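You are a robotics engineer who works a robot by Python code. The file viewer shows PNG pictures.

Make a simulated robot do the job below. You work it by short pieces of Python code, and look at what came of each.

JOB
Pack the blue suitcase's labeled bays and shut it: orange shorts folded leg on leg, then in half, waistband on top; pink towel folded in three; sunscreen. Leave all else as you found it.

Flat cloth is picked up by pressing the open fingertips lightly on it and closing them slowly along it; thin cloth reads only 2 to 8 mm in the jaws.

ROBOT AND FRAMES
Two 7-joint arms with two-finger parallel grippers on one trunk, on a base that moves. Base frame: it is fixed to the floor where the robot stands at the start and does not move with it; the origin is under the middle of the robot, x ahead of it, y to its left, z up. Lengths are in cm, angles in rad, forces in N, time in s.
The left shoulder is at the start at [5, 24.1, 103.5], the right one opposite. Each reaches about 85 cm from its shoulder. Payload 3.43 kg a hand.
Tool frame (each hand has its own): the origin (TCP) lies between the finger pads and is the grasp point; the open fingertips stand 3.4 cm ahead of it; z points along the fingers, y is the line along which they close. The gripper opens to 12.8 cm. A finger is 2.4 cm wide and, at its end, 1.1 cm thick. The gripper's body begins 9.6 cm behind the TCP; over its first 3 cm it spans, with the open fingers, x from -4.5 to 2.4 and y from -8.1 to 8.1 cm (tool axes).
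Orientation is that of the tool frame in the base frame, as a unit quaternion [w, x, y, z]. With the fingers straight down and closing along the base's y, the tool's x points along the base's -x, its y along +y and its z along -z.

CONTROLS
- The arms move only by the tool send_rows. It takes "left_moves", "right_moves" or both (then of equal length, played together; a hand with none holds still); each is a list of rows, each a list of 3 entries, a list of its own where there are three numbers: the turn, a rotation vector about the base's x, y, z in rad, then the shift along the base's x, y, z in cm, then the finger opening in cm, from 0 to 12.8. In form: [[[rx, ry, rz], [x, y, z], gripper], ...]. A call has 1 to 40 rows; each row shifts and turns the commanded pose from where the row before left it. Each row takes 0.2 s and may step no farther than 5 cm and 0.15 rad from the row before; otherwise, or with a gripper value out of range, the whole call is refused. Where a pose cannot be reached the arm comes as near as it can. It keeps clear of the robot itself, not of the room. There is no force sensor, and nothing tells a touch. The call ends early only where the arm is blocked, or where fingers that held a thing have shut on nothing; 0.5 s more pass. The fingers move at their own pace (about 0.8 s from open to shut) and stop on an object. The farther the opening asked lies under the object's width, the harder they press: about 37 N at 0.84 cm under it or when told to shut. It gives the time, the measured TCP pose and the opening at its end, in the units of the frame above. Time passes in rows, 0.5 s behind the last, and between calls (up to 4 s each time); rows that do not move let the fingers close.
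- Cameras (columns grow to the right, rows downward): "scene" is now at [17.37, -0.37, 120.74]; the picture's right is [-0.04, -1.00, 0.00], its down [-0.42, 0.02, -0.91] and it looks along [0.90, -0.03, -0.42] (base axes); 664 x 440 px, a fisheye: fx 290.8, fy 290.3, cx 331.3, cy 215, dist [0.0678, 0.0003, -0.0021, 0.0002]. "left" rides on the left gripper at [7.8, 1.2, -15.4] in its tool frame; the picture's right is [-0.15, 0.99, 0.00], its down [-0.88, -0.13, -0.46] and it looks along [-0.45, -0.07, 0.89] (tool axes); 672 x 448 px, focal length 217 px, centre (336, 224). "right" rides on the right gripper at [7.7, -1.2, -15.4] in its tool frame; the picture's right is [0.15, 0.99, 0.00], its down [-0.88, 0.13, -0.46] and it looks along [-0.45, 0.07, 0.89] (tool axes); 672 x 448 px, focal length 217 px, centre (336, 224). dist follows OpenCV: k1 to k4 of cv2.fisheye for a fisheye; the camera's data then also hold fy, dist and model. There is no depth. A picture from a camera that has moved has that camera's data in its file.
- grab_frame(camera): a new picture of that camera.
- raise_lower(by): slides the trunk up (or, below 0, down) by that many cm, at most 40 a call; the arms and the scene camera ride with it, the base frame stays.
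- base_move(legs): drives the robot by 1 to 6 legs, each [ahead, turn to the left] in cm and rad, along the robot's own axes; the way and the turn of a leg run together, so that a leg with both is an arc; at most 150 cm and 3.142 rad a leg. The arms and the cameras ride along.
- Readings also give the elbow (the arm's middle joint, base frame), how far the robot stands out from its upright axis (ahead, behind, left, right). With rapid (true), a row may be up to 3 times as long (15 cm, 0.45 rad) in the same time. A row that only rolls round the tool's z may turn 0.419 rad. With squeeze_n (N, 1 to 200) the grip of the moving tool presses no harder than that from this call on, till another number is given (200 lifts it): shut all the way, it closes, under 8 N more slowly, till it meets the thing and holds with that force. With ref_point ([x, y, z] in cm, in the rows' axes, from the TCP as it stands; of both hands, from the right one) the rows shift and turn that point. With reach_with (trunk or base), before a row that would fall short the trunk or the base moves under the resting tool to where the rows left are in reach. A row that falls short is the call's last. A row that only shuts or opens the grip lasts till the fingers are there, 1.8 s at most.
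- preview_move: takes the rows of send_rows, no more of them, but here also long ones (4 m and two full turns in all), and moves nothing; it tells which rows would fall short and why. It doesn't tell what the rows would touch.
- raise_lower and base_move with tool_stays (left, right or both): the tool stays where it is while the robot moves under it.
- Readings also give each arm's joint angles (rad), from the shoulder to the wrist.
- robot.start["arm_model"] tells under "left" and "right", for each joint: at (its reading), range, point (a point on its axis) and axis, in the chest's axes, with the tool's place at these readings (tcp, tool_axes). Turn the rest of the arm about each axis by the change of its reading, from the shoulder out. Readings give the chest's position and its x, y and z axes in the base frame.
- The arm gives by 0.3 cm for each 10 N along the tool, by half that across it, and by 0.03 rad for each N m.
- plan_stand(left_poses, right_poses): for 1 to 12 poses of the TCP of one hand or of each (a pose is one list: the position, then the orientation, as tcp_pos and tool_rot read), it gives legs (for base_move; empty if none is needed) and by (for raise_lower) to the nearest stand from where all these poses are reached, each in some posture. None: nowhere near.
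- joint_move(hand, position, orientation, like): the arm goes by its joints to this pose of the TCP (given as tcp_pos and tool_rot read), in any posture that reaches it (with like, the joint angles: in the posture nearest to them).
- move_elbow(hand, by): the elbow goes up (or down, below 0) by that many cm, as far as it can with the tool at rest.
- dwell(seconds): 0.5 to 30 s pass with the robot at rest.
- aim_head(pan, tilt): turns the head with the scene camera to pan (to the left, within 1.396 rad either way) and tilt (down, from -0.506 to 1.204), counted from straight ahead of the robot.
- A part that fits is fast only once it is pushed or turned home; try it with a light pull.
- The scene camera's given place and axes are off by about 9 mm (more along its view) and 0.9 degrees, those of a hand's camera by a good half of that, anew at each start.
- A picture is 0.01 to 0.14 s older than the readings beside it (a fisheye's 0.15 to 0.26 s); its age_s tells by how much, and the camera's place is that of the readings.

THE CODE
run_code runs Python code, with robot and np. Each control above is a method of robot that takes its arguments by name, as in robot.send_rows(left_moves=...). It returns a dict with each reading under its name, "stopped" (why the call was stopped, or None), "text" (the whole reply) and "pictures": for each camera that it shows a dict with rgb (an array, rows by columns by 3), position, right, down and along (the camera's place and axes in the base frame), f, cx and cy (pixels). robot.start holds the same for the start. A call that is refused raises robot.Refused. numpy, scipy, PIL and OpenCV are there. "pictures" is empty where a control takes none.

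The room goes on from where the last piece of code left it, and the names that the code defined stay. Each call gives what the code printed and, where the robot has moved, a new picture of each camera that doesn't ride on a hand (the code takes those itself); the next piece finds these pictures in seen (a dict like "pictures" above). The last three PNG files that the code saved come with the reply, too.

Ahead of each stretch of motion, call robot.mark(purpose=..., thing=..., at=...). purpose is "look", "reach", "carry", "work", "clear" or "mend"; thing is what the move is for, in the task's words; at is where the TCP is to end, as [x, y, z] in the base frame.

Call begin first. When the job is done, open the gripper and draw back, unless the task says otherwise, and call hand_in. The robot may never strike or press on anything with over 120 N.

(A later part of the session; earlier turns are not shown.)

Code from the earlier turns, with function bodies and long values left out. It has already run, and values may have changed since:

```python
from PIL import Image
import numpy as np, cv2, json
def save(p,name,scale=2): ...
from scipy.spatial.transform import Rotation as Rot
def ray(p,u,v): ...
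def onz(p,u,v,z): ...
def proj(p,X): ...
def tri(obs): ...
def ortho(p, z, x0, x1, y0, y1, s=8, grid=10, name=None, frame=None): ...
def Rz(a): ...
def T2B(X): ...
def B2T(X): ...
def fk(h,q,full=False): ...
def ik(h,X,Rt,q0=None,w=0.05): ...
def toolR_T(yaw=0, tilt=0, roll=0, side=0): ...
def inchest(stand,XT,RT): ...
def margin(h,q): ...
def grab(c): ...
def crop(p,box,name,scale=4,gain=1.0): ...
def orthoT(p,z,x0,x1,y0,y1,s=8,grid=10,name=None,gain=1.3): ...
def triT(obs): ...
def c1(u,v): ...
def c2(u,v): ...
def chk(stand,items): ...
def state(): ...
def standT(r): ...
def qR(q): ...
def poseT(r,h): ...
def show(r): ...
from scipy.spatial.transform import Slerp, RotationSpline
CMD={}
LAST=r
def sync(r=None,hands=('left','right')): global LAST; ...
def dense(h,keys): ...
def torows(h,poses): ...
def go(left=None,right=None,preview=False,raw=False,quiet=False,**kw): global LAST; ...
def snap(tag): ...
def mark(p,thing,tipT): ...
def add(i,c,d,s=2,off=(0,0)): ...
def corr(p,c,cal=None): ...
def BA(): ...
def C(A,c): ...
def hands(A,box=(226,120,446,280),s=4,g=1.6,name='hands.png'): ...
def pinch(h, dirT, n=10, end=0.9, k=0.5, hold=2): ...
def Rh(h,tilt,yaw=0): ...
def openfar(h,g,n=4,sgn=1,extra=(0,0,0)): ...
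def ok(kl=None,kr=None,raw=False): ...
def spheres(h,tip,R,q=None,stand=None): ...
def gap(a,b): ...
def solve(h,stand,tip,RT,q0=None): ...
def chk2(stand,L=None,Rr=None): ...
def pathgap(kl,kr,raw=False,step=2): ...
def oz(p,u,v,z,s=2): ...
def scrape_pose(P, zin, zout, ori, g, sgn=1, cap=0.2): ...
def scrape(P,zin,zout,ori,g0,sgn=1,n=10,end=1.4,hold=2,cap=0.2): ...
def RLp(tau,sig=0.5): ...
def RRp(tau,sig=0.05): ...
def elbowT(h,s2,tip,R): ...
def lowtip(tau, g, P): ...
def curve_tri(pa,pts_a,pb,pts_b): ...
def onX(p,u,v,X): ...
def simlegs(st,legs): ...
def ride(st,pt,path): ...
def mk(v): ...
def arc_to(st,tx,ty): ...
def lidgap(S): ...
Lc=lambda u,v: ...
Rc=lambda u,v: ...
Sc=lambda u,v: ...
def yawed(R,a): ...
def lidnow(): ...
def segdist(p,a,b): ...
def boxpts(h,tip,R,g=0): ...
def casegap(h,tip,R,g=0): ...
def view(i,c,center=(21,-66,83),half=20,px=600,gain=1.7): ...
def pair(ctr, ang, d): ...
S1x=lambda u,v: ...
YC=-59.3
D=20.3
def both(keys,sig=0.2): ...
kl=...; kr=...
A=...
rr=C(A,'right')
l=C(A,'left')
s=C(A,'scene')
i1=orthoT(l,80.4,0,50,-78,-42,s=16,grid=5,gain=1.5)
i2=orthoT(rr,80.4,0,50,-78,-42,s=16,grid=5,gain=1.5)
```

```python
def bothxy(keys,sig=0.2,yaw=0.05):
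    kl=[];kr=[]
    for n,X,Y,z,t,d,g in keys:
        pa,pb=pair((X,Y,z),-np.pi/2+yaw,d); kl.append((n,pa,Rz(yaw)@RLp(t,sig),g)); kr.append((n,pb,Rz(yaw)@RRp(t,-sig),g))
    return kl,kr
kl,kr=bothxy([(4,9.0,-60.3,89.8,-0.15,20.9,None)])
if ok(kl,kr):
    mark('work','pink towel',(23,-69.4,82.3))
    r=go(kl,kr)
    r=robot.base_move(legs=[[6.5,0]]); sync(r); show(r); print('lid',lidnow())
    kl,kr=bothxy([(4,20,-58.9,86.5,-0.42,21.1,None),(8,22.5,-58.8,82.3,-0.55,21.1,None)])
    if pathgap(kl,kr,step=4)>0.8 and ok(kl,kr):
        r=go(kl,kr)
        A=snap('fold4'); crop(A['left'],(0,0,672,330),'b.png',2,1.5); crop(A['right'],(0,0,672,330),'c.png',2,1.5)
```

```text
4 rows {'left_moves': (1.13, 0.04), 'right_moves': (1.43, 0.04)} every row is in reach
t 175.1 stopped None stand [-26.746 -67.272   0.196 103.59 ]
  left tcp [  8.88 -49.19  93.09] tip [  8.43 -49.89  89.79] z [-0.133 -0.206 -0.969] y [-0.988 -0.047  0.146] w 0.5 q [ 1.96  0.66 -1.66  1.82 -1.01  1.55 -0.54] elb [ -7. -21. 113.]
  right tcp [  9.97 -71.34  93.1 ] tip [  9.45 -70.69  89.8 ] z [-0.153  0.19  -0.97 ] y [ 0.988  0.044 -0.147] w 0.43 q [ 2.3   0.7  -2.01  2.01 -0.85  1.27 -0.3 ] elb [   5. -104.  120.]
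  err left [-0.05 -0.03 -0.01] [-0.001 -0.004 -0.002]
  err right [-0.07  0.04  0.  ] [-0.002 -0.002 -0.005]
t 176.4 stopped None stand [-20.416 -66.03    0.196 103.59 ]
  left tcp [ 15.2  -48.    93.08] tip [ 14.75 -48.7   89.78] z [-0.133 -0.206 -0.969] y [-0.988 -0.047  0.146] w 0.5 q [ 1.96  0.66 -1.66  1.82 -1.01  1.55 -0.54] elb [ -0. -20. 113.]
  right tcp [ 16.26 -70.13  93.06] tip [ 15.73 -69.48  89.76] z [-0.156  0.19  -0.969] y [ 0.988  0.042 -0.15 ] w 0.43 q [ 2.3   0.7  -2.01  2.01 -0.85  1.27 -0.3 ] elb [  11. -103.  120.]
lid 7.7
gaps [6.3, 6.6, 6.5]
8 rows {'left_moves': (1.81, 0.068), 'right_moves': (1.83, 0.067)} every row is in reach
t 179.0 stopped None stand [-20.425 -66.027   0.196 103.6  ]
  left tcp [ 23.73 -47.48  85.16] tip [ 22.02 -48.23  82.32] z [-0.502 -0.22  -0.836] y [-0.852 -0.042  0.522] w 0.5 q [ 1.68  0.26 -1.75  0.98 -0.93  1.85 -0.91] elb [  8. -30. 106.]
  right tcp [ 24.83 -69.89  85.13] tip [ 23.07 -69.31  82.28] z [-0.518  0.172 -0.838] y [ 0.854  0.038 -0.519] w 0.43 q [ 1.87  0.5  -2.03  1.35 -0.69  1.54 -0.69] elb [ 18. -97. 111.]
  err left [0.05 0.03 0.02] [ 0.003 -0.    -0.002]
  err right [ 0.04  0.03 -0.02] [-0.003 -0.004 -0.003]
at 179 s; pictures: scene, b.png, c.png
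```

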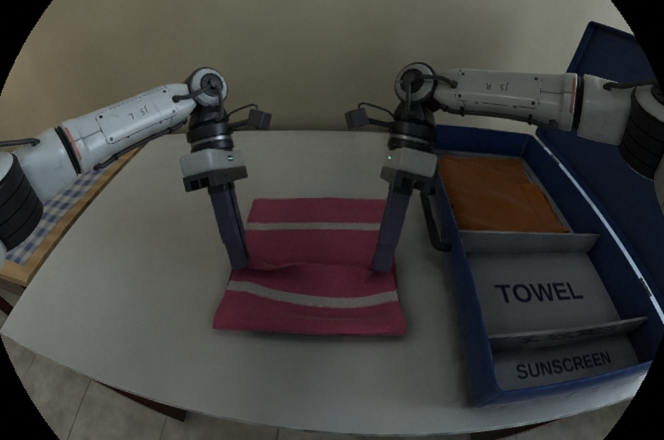

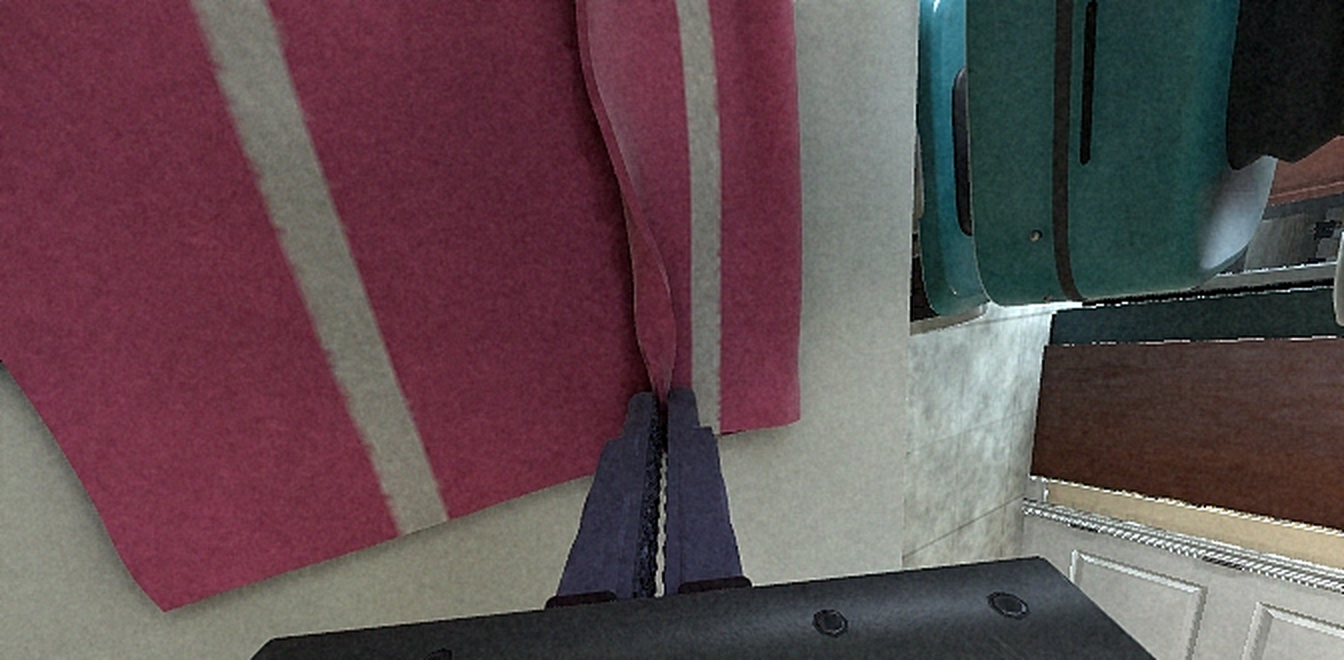

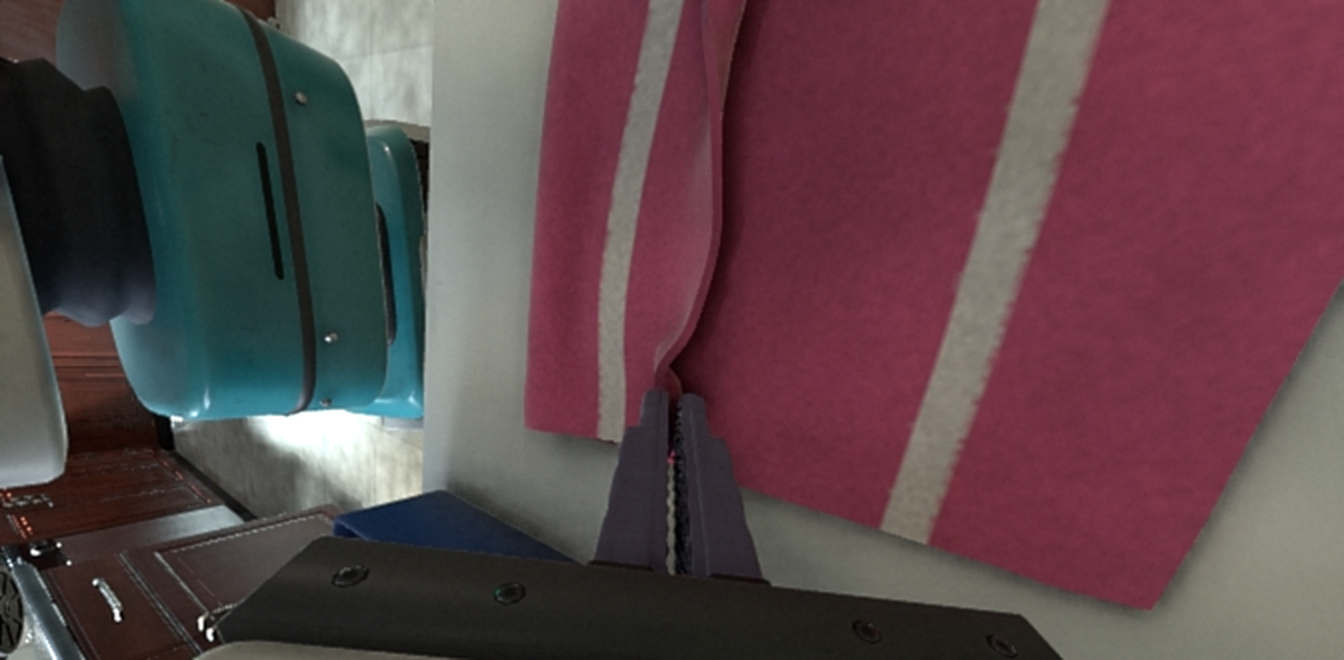

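```python
rr=C(A,'right'); l=C(A,'left'); s=C(A,'scene')
print('crease',oz(l,800,420,81.6),oz(rr,526,428,81.6),'far corners',oz(l,164,611,80.4),oz(rr,1152,609,80.4))
kl,kr=bothxy([(3,24.3,-58.7,82.2,-0.25,21.1,3.5),(6,28.3,-58.5,82.0,-0.08,21.1,4.0),(9,32.5,-58.3,85.5,0.0,21.5,4.5),(12,38,-58,86.5,0.08,22,4.8)])
if pathgap(kl,kr,step=4)>0.8 and ok(kl,kr):
    mark('reach','pink towel',kr[-1][1])
    r=go(kl,kr)
    A=snap('rel4'); rr=C(A,'right'); l=C(A,'left'); s=C(A,'scene')
    i1=orthoT(l,80.4,5,50,-78,-42,s=16,grid=5,gain=1.5); i2=orthoT(rr,80.4,5,50,-78,-42,s=16,grid=5,gain=1.5); i3=orthoT(s,80.4,5,50,-78,-42,s=16,grid=5,gain=1.6)
    Image.fromarray(np.hstack([i1,i2,i3])).save('a.png')
```

```text
crease [ 12.87 -45.99  81.6 ] [ 13.   -72.85  81.6 ] far corners [ 40.3  -44.49  80.4 ] [ 41.69 -71.26  80.4 ]
gaps [6.5, 6.5, 6.9, 7.4]
12 rows {'left_moves': (2.03, 0.1), 'right_moves': (2.03, 0.1)} every row is in reach
t 182.0 stopped None stand [-20.416 -66.03    0.196 103.61 ]
  left tcp [ 37.18 -46.37  89.85] tip [ 37.47 -47.04  86.53] z [ 0.085 -0.195 -0.977] y [-0.996 -0.048 -0.077] w 4.75 q [ 1.8   0.26 -1.7   0.94 -1.21  1.48 -1.05] elb [  8. -30. 110.]
  right tcp [ 38.31 -69.66  89.8 ] tip [ 38.54 -68.98  86.48] z [ 0.068  0.201 -0.977] y [0.995 0.055 0.08 ] w 4.82 q [ 2.05  0.49 -2.07  1.33 -1.02  1.24 -0.76] elb [ 17. -97. 116.]
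  err left [ 0.02 -0.02  0.03] [-0.001  0.003 -0.002]
  err right [-0.01  0.01 -0.02] [-0.001 -0.001  0.005]
at 182 s; pictures: scene, a.png
```

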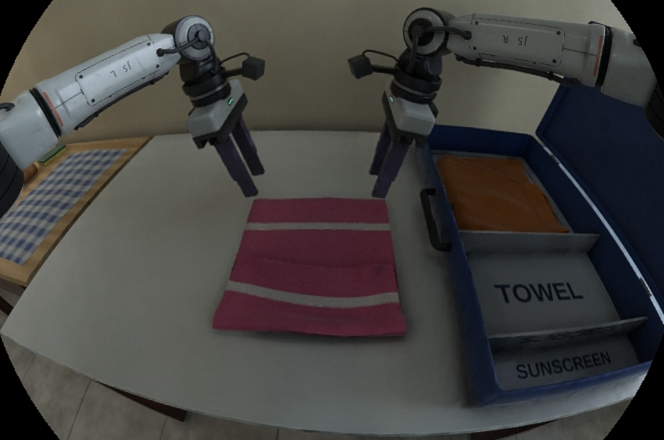

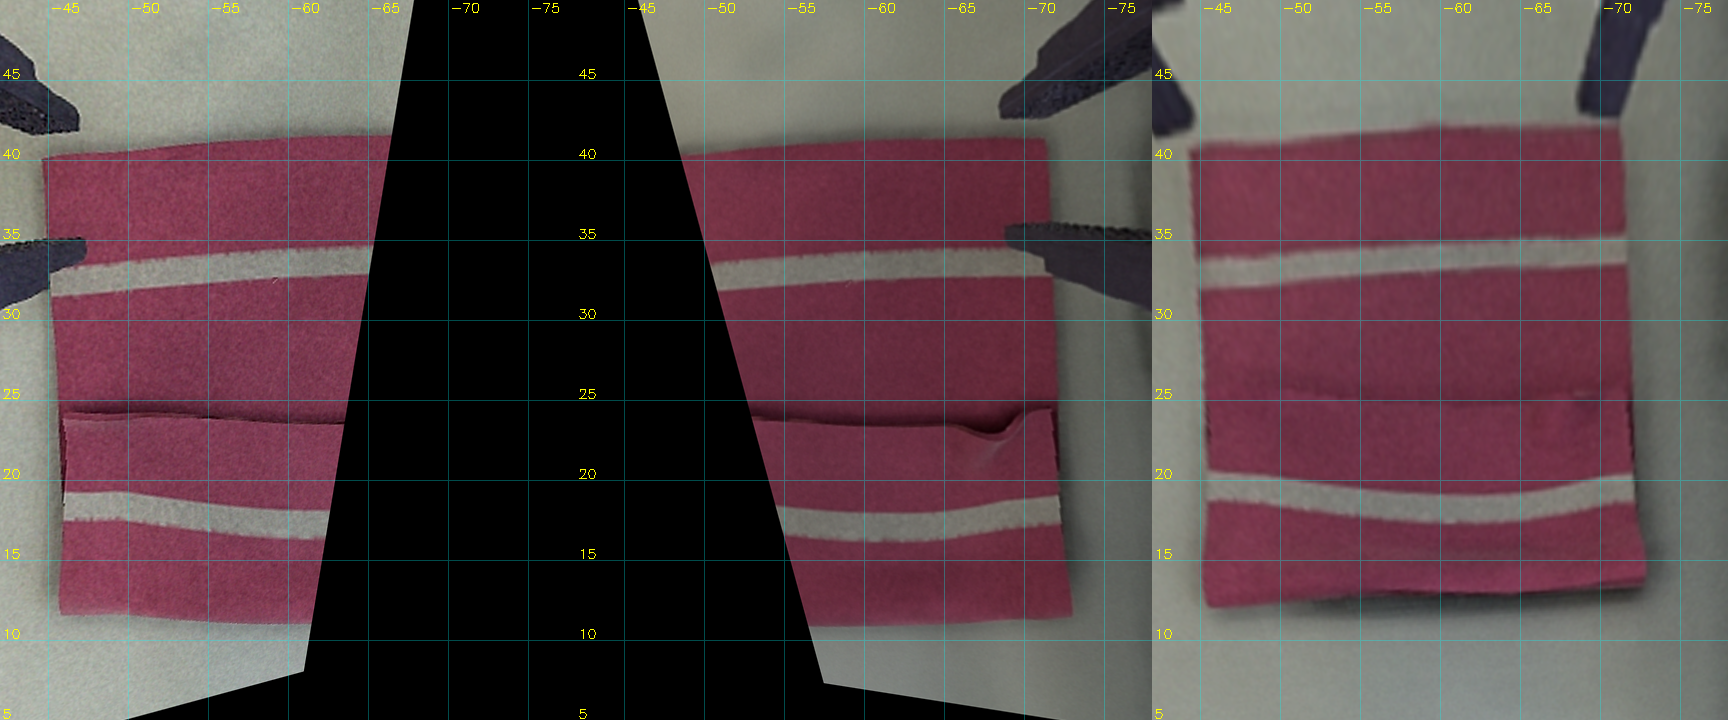

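```python
OA=(-np.pi/2+0.06,0.2,np.pi); OC=(np.pi/2+0.02,0.2,np.pi)
PA=(36.7,-45.9); PC=(38.0,-70.2)
a=scrape_pose(PA,80.25,79.9,OA,4.8,1,0.12); b=scrape_pose(PC,80.25,79.9,OC,4.8,-1,0.12)
kl=[(4,a[0]+[0,0,1.0],a[1],4.8),(6,a[0],None,None)]; kr=[(4,b[0]+[0,0,1.0],b[1],4.8),(6,b[0],None,None)]
pl=scrape(PA,80.2,79.85,OA,4.8,1,n=9,end=1.3,cap=0.12); pr=scrape(PC,80.2,79.85,OC,4.8,-1,n=9,end=1.3,cap=0.12)
if ok(dense('left',kl)+pl,dense('right',kr)+pr,raw=True):
    mark('reach','pink towel',b[0])
    r=go(kl,kr)
    A=snap('touch5'); hands(A,name='a.png')
    e=[poseT(r,h)[0][2]+3.4*poseT(r,h)[1][2,2]-CMD[h][0][2] for h in ('left','right')]
    if max(e)<0.35:
        mark('work','pink towel',pr[-1][0])
        r=go(pl,pr,raw=True)
        A=snap('pinch5'); hands(A,box=(176,40,496,280),s=3)
```

```text
17 rows {'left_moves': (1.87, 0.035), 'right_moves': (1.88, 0.036)} every row is in reach
t 183.7 stopped None stand [-20.435 -66.025   0.196 103.61 ]
  left tcp [ 39.32 -46.2   83.76] tip [ 39.16 -46.89  80.43] z [-0.046 -0.203 -0.978] y [-0.997 -0.055  0.058] w 4.75 q [ 1.65 -0.02 -1.72  0.36 -1.19  1.6  -1.32] elb [ 11. -38. 106.]
  right tcp [ 40.57 -69.59  83.81] tip [ 40.37 -68.91  80.48] z [-0.059  0.199 -0.978] y [ 0.998  0.022 -0.056] w 4.82 q [ 1.86  0.39 -2.05  1.05 -0.96  1.31 -0.88] elb [ 19. -93. 111.]
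  err left [-0.01  0.04  0.09] [-0.002 -0.003 -0.005]
  err right [-0.01  0.06  0.14] [ 0.002 -0.004  0.001]
t 191.1 stopped None stand [-20.457 -66.03    0.196 103.61 ]
  left tcp [ 37.76 -46.32  83.78] tip [ 37.39 -47.02  80.47] z [-0.11  -0.206 -0.972] y [-0.991 -0.058  0.124] w 0.43 q [ 1.65 -0.02 -1.72  0.37 -1.18  1.66 -1.3 ] elb [ 11. -38. 106.]
  right tcp [ 39.06 -69.69  83.82] tip [ 38.66 -69.02  80.51] z [-0.118  0.195 -0.974] y [ 0.993  0.018 -0.117] w 0.65 q [ 1.86  0.4  -2.04  1.05 -0.93  1.36 -0.86] elb [ 19. -93. 111.]
  err left [-0.05  0.01  0.19] [-0.001  0.004 -0.001]
  err right [ 0.01 -0.01  0.23] [-0.001 -0.003 -0.002]
at 191 s; pictures: scene, a.png, hands.png
```

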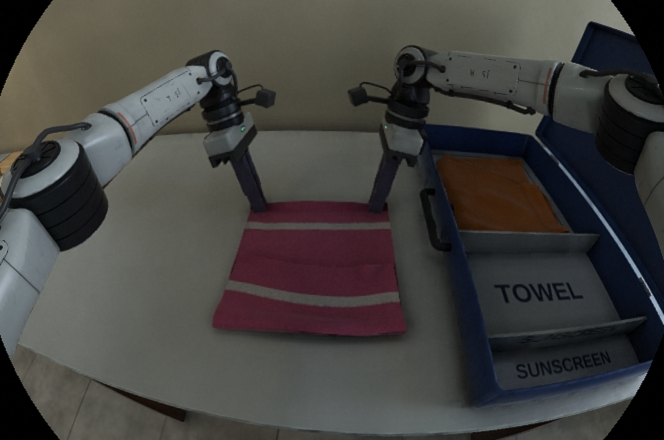

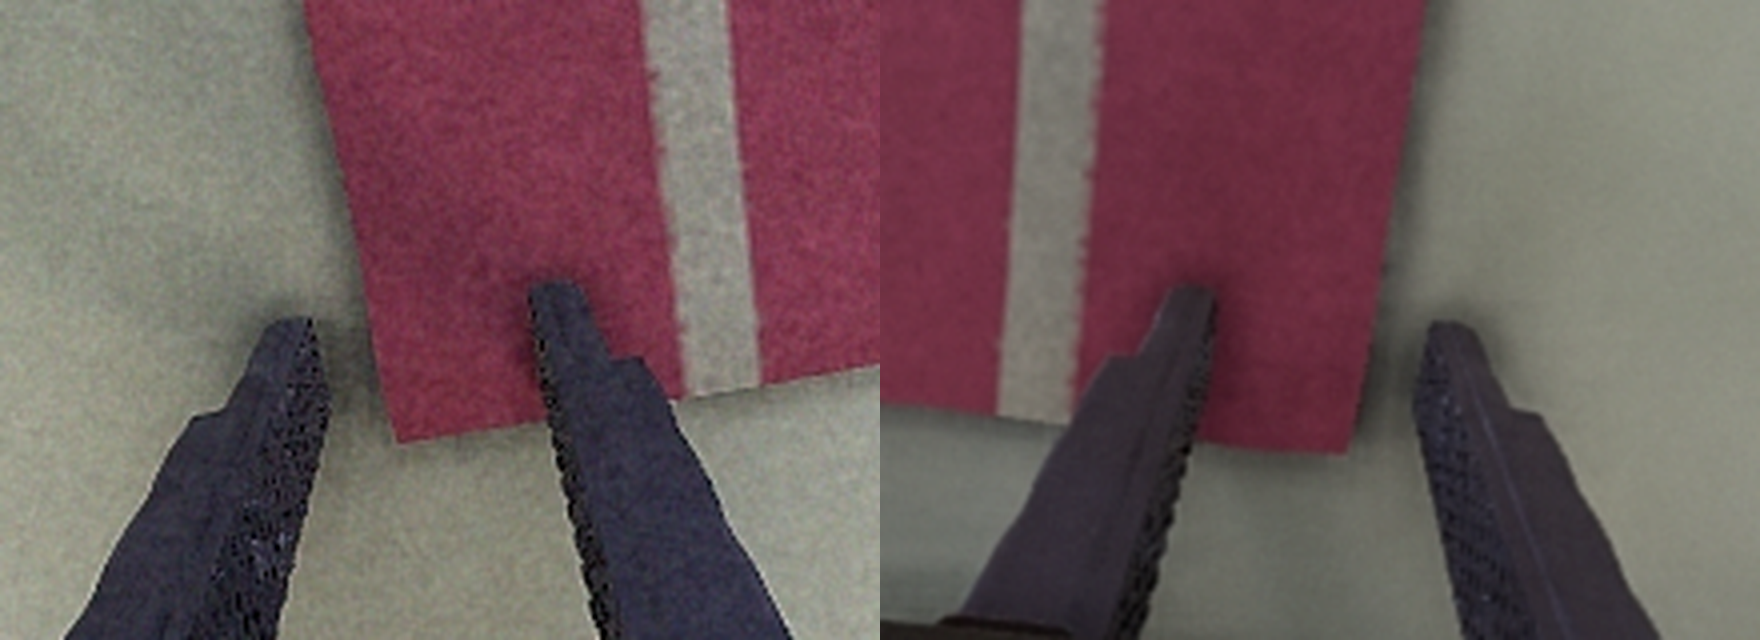

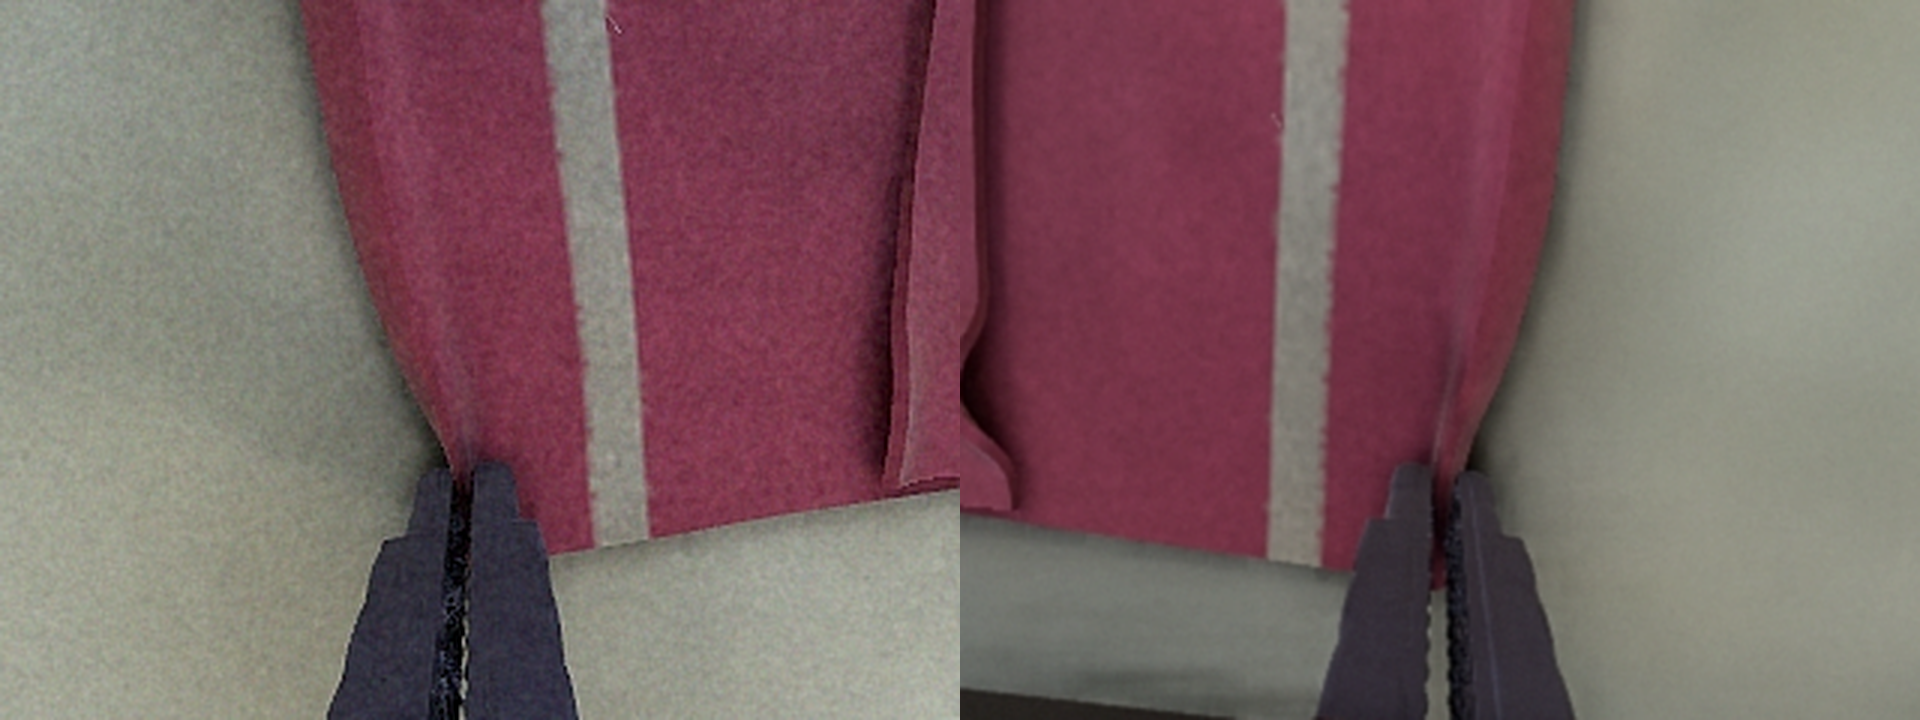

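```python
kl,kr=bothxy([(3,37.3,-57.9,84.0,-0.05,22.0,None),(7,31.0,-57.5,89.2,0.1,22.0,None)],yaw=0.05)
if ok(kl,kr):
    mark('work','pink towel',(15.6,-70,82.8))
    r=go(kl,kr)
    r=robot.base_move(legs=[[-7,0]]); sync(r); show(r); print('lid',lidnow())
    kl,kr=bothxy([(4,18.3,-59.0,86.8,0.3,22.0,None),(8,15.3,-59.2,82.9,0.4,22.0,None)],yaw=0.03)
    st=standT(LAST); q,_,_=solve('right',st,kr[-1][1],kr[-1][2]); lg=lidgap(spheres('right',kr[-1][1],kr[-1][2],q,st)); print('lid then',lg,casegap('right',kr[-1][1],kr[-1][2]))
    if lg>2 and pathgap(kl,kr,step=4)>0.8 and ok(kl,kr):
        r=go(kl,kr); print('lid',lidnow())
        A=snap('fold5'); crop(A['left'],(0,0,672,330),'b.png',2,1.5); crop(A['right'],(0,0,672,330),'c.png',2,1.5)
```

```text
7 rows {'left_moves': (2.7, 0.037), 'right_moves': (2.68, 0.037)} every row is in reach
t 193.0 stopped None stand [-20.374 -66.03    0.196 103.6  ]
  left tcp [ 30.15 -45.82  92.57] tip [ 30.49 -46.47  89.25] z [ 0.1   -0.19  -0.977] y [-0.995 -0.047 -0.093] w 0.4 q [ 1.9   0.49 -1.7   1.39 -1.21  1.45 -0.84] elb [  4. -24. 113.]
  right tcp [ 31.33 -69.11  92.5 ] tip [ 31.63 -68.44  89.18] z [ 0.088  0.199 -0.976] y [0.994 0.05  0.099] w 0.58 q [ 2.2   0.58 -2.06  1.65 -1.05  1.22 -0.54] elb [  14. -100.  119.]
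  err left [0.04 0.05 0.05] [ 0.004  0.007 -0.003]
  err right [ 0.08  0.05 -0.02] [-0.004  0.     0.   ]
t 194.5 stopped None stand [-27.359 -67.417   0.198 103.61 ]
  left tcp [ 23.11 -47.15  92.54] tip [ 23.47 -47.8   89.22] z [ 0.106 -0.19  -0.976] y [-0.994 -0.049 -0.099] w 0.4 q [ 1.9   0.49 -1.7   1.4  -1.21  1.45 -0.83] elb [ -3. -25. 113.]
  right tcp [ 24.35 -70.44  92.53] tip [ 24.66 -69.76  89.21] z [ 0.09   0.199 -0.976] y [0.993 0.055 0.103] w 0.58 q [ 2.2   0.58 -2.06  1.65 -1.05  1.21 -0.54] elb [   7. -101.  119.]
lid 9.8
lid then 6.4 6.2
gaps [7.3, 7.4, 7.4]
8 rows {'left_moves': (1.86, 0.051), 'right_moves': (2.04, 0.05)} every row is in reach
t 197.2 stopped None stand [-27.364 -67.436   0.198 103.69 ]
  left tcp [ 13.61 -47.62  85.91] tip [ 14.91 -48.27  82.84] z [ 0.383 -0.192 -0.904] y [-0.923 -0.032 -0.384] w 0.4 q [ 1.87  0.84 -1.78  2.17 -1.68  1.12 -0.39] elb [-11. -17. 110.]
  right tcp [ 14.31 -70.92  85.97] tip [ 15.57 -70.19  82.9 ] z [ 0.371  0.214 -0.904] y [0.923 0.025 0.384] w 0.58 q [ 2.33  0.63 -2.21  2.34 -1.7   0.94  0.25] elb [   5. -103.  121.]
  err left [-0.06 -0.07 -0.06] [-0.006  0.005  0.002]
  err right [-0.06  0.   -0.  ] [ 0.005  0.006 -0.001]
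lid 8.2
at 197 s; pictures: scene, b.png, c.png
```

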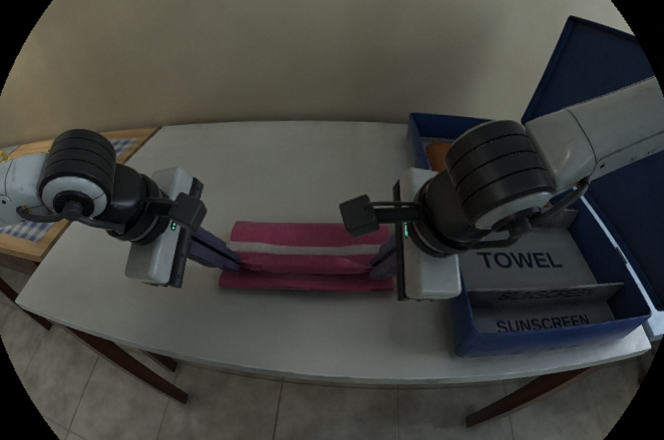

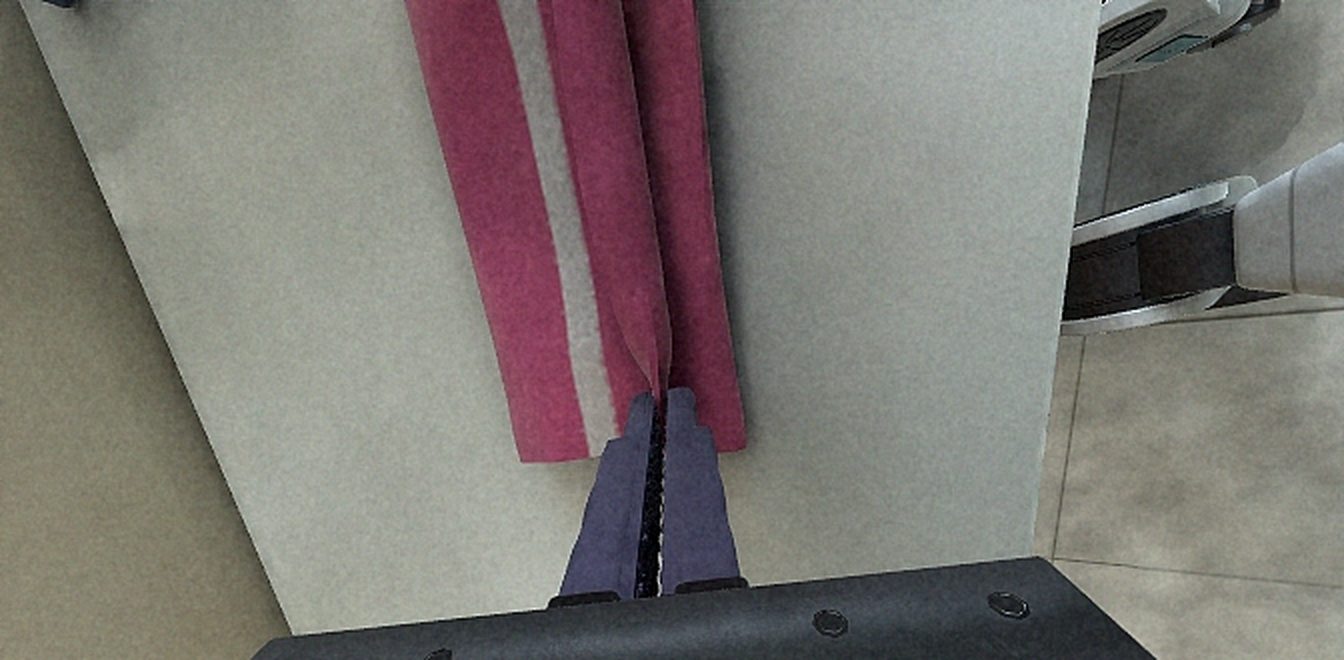

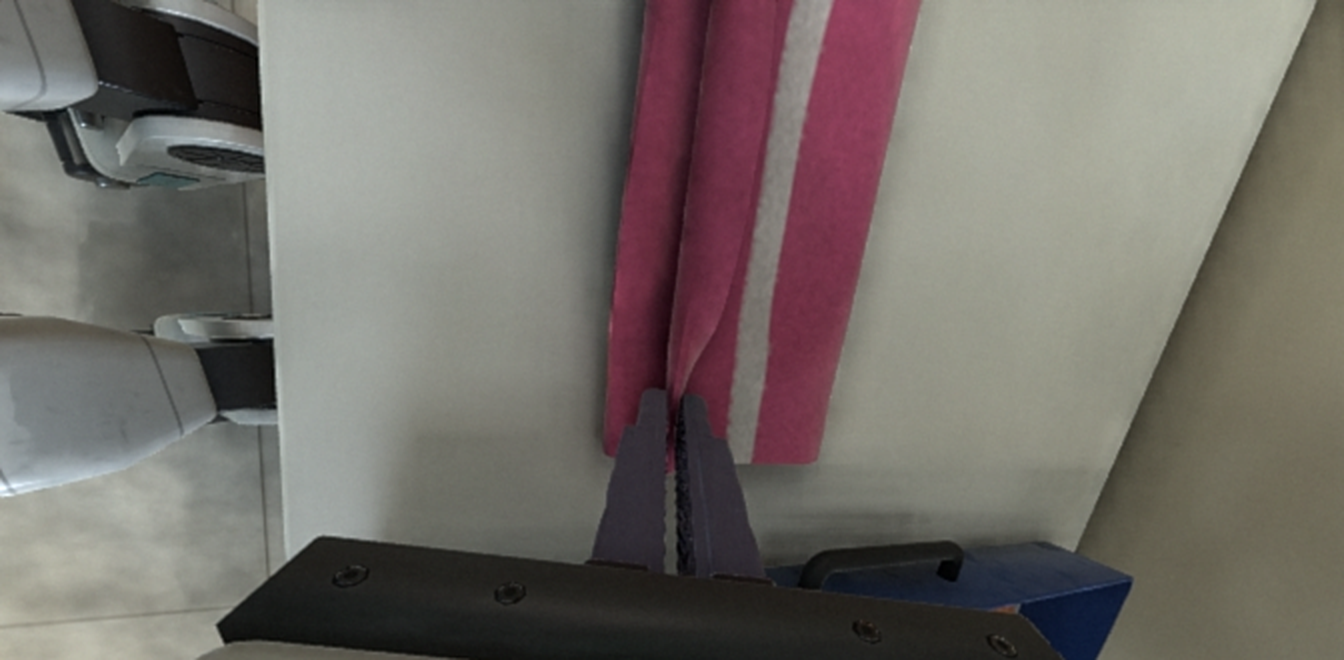

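```python
kl,kr=bothxy([(3,13.6,-59.2,83.2,0.15,21.6,3.4),(7,9.3,-59.3,83.2,0.05,20.5,4.0),(11,11.5,-59.3,88.5,0.1,17,6.5)],yaw=0.02)
if pathgap(kl,kr,step=4)>0.8 and ok(kl,kr):
    mark('clear','pink towel',kr[-1][1])
    r=go(kl,kr); print('lid',lidnow())
    A=snap('rel5'); rr=C(A,'right'); l=C(A,'left'); s=C(A,'scene')
    i1=orthoT(l,81.5,5,35,-78,-42,s=16,grid=5,gain=1.5); i2=orthoT(rr,81.5,5,35,-78,-42,s=16,grid=5,gain=1.5); i3=orthoT(s,81.5,5,35,-78,-42,s=16,grid=5,gain=1.6)
    Image.fromarray(np.hstack([i1,i2,i3])).save('a.png'); hands(A,box=(176,0,496,280),s=3)
```

```text
gaps [7.3, 6.6, 4.6, 2.4]
11 rows {'left_moves': (2.29, 0.083), 'right_moves': (2.28, 0.083)} every row is in reach
t 200.5 stopped None stand [-27.369 -67.415   0.198 103.61 ]
  left tcp [ 11.03 -50.08  91.78] tip [ 11.36 -50.74  88.46] z [ 0.098 -0.194 -0.976] y [-0.995 -0.024 -0.095] w 6.48 q [ 1.99  0.68 -1.69  1.94 -1.21  1.37 -0.51] elb [ -8. -20. 114.]
  right tcp [ 11.41 -68.53  91.75] tip [ 11.72 -67.86  88.43] z [ 0.091  0.198 -0.976] y [0.995 0.017 0.096] w 6.52 q [ 2.33  0.61 -2.02  2.1  -1.1   1.11 -0.09] elb [   5. -102.  121.]
  err left [ 0.03  0.06 -0.04] [0.002 0.005 0.004]
  err right [ 0.05 -0.06 -0.07] [-0.002  0.004 -0.003]
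lid 9.0
at 201 s; pictures: scene, a.png, hands.png
```

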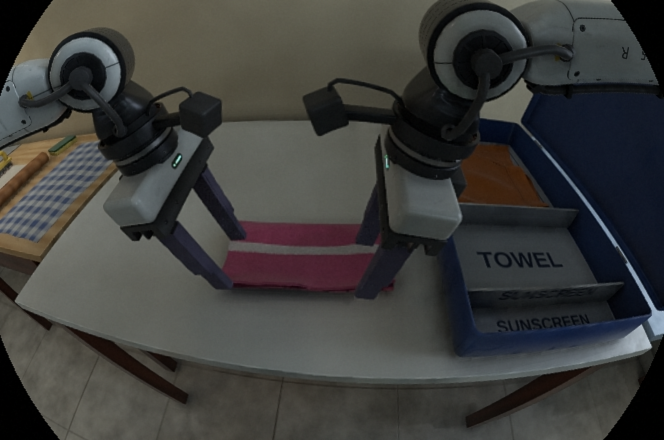

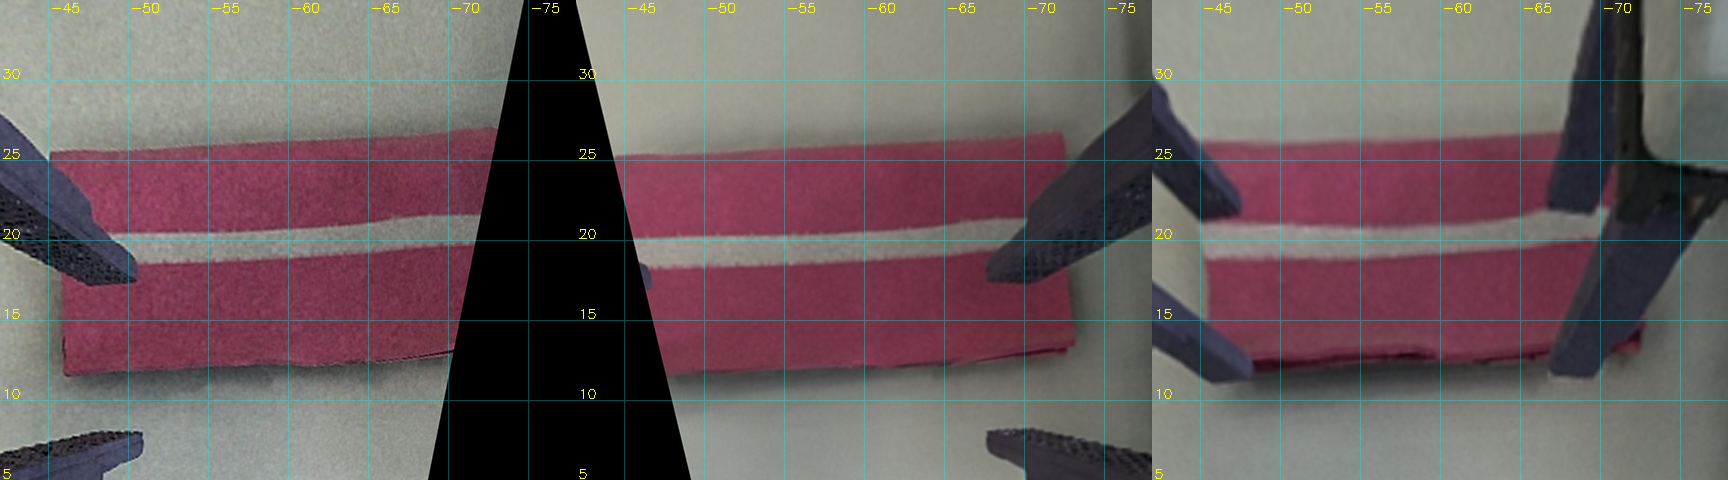

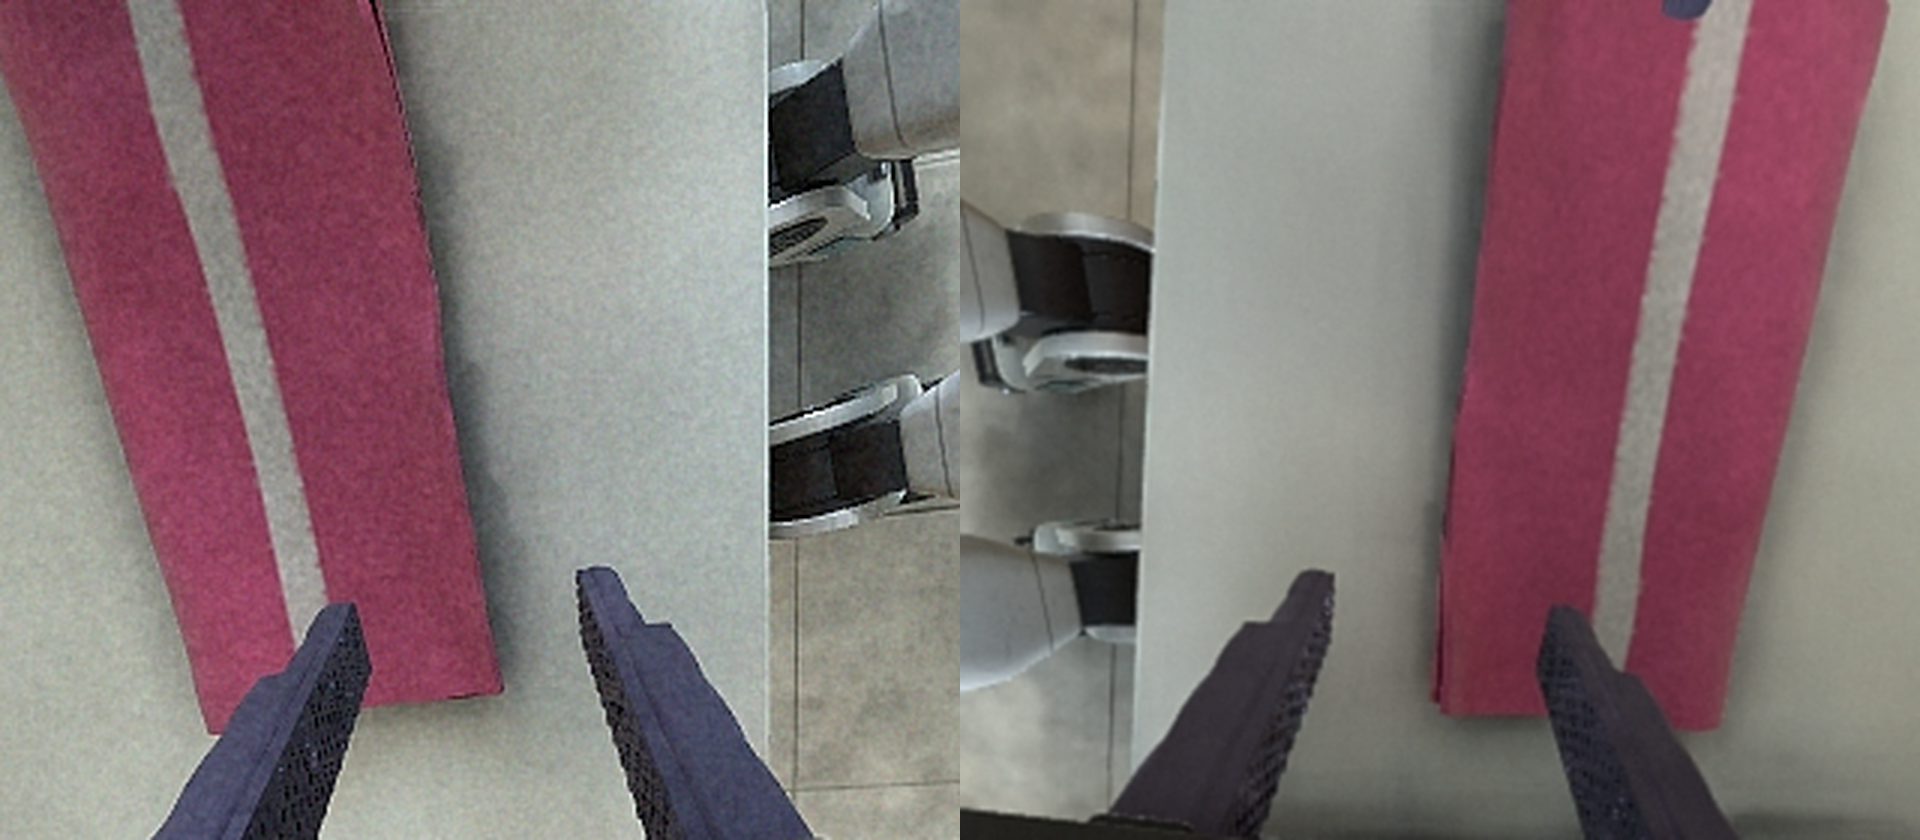

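```python
OA=(-np.pi/2+0.04,0.52,np.pi); OC=(-np.pi/2+0.04,0.0,0)
PA=(17.5,-51.2); PC=(18.2,-66.3)
a=scrape_pose(PA,80.9,79.9,OA,7.0,-1,0.42); b=scrape_pose(PC,80.9,79.9,OC,7.0,-1,0.42)
kl=[(3,a[0]+[0,0,4.5],Slerp([0,1],Rot.from_matrix([CMD['left'][1],a[1]]))(0.8).as_matrix(),7.0),(6,a[0]+[0,0,0.8],a[1],7.0),(8,a[0],None,None)]
kr=[(3,b[0]+[0,0,4.5],Slerp([0,1],Rot.from_matrix([CMD['right'][1],b[1]]))(0.8).as_matrix(),7.0),(6,b[0]+[0,0,0.8],b[1],7.0),(8,b[0],None,None)]
pl=scrape(PA,80.8,79.82,OA,7.0,-1,n=11,end=1.9,cap=0.42); pr=scrape(PC,80.8,79.82,OC,7.0,-1,n=11,end=1.9,cap=0.42)
if pathgap(dense('left',kl)+pl,dense('right',kr)+pr,raw=True,step=3)>0.8 and ok(dense('left',kl)+pl,dense('right',kr)+pr,raw=True):
    mark('reach','pink towel',b[0])
    r=go(kl,kr)
    A=snap('touch6'); hands(A,name='a.png')
    e=[poseT(r,h)[0][2]+3.4*poseT(r,h)[1][2,2]-CMD[h][0][2] for h in ('left','right')]
    if max(e)<0.3:
        mark('work','pink towel',pr[-1][0])
        r=go(pl,pr,raw=True)
        A=snap('pinch6'); hands(A,box=(176,40,496,280),s=3)
```

```text
gaps [1.8, 2.2, 2.6, 2.6, 2.6, 2.6, 2.6, 2.6]
21 rows {'left_moves': (1.66, 0.085), 'right_moves': (2.02, 0.053)} every row is in reach
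t 202.6 stopped None stand [-27.415 -67.434   0.198 103.53 ]
  left tcp [ 13.61 -50.66  84.02] tip [ 14.05 -52.33  81.09] z [ 0.129 -0.491 -0.862] y [-0.991 -0.042 -0.124] w 6.98 q [ 1.69  0.84 -1.69  1.93 -1.26  1.04 -0.75] elb [-10. -17. 106.]
  right tcp [ 14.35 -66.51  84.  ] tip [ 14.79 -66.49  80.63] z [ 0.13   0.005 -0.992] y [0.991 0.039 0.13 ] w 7.02 q [ 2.2   0.33 -2.14  1.95 -1.23  1.09 -0.02] elb [  8. -94. 120.]
  err left [0.05 0.05 0.04] [0.001 0.001 0.003]
  err right [ 0.06 -0.05  0.17] [ 0.    -0.005 -0.001]
t 206.6 stopped None stand [-27.442 -67.417   0.198 103.68 ]
  left tcp [ 15.42 -50.61  83.95] tip [ 16.51 -52.26  81.18] z [ 0.318 -0.485 -0.815] y [-0.938 -0.039 -0.343] w 1.12 q [ 1.68  0.89 -1.72  2.04 -1.5   0.86 -0.7 ] elb [-11. -16. 106.]
  right tcp [ 16.15 -66.36  83.99] tip [ 17.31 -66.3   80.8 ] z [ 0.342  0.017 -0.94 ] y [0.939 0.04  0.342] w 1.22 q [ 2.27  0.28 -2.2   2.06 -1.48  1.01  0.22] elb [  7. -92. 122.]
  err left [0.06 0.02 0.14] [-0.001 -0.006  0.001]
  err right [0.   0.04 0.32] [ 0.003 -0.005  0.004]
at 207 s; pictures: scene, a.png, hands.png
```

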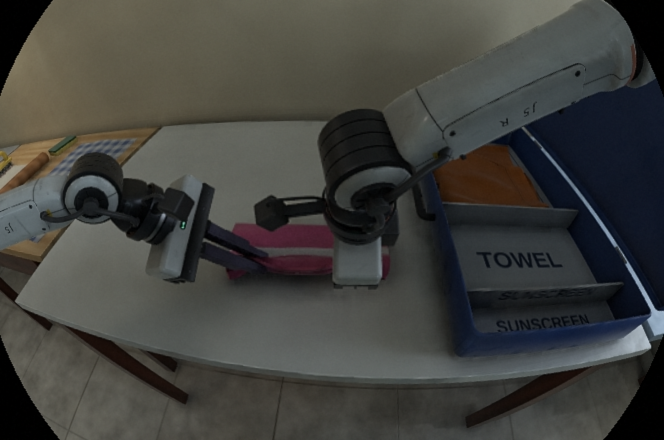

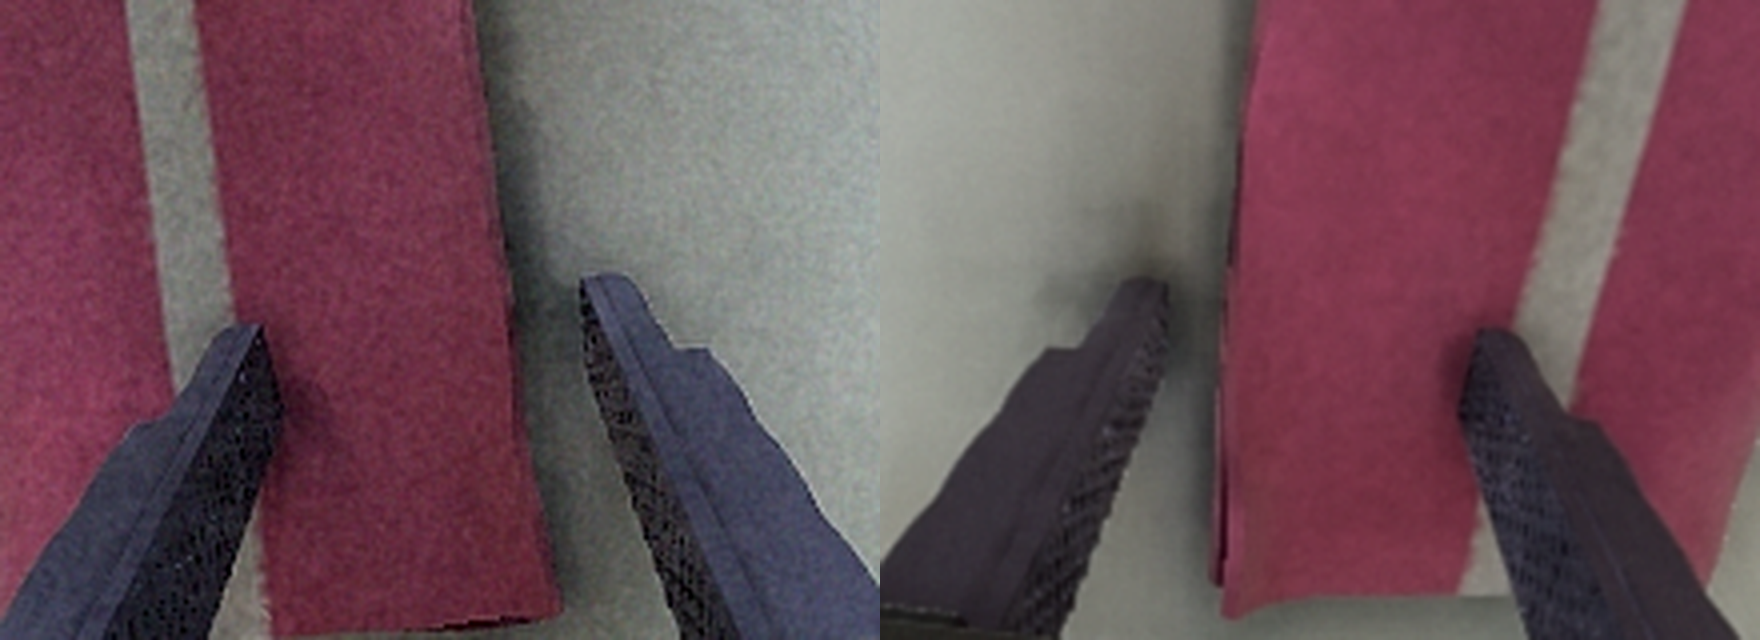

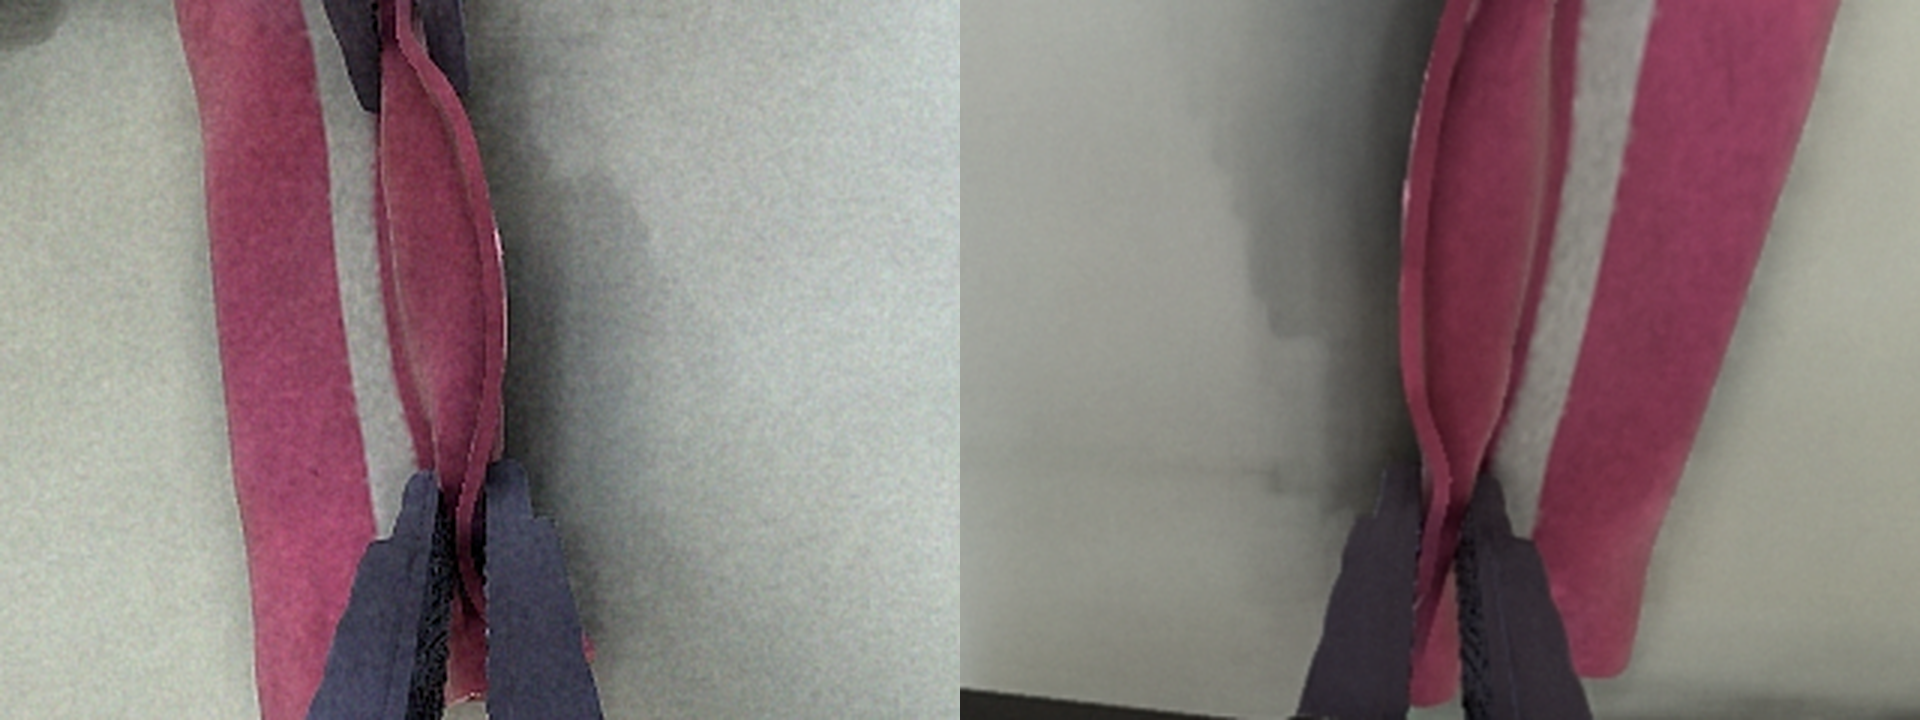

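```python
kl=[(3,(17.5,-52.3,85.5),None,None),(9,(22,-53.3,100),Rz(0.04)@RLp(0.6,0.55),None)]; kr=[(3,(18.3,-66.3,85.2),None,None),(9,(22.8,-67.3,100),Rz(0.04)@RRp(0.6,0.02),None)]
if pathgap(kl,kr,step=3)>0.8 and ok(kl,kr):
    mark('carry','pink towel',(18,-103.8,83))
    r=go(kl,kr); print('lid',lidnow())
    A=snap('lift6'); hands(A,box=(176,20,496,280),s=3); crop(A['scene'],(180,30,460,240),'a.png',5,1.9)
```

```text
gaps [2.6, 2.5, 2.6, 2.7]
9 rows {'left_moves': (3.0, 0.043), 'right_moves': (3.02, 0.043)} every row is in reach
t 209.1 stopped None stand [-27.359 -67.417   0.198 103.61 ]
  left tcp [ 20.36 -51.56 102.38] tip [ 22.06 -53.28  99.99] z [ 0.499 -0.505 -0.704] y [-0.827 -0.034 -0.562] w 1.04 q [ 1.94  0.82 -1.52  1.88 -1.33  1.   -0.77] elb [-11. -18. 112.]
  right tcp [ 20.89 -67.39 102.82] tip [ 22.8  -67.37 100.01] z [ 0.562  0.005 -0.827] y [0.827 0.034 0.561] w 1.15 q [ 2.57  0.37 -2.06  1.9  -1.31  1.26 -0.06] elb [  1. -96. 128.]
  err left [ 0.06  0.02 -0.01] [-0.002  0.004 -0.001]
  err right [-0.   -0.07  0.01] [0.001 0.004 0.002]
lid 16.6
at 211 s; pictures: scene, hands.png, a.png
```

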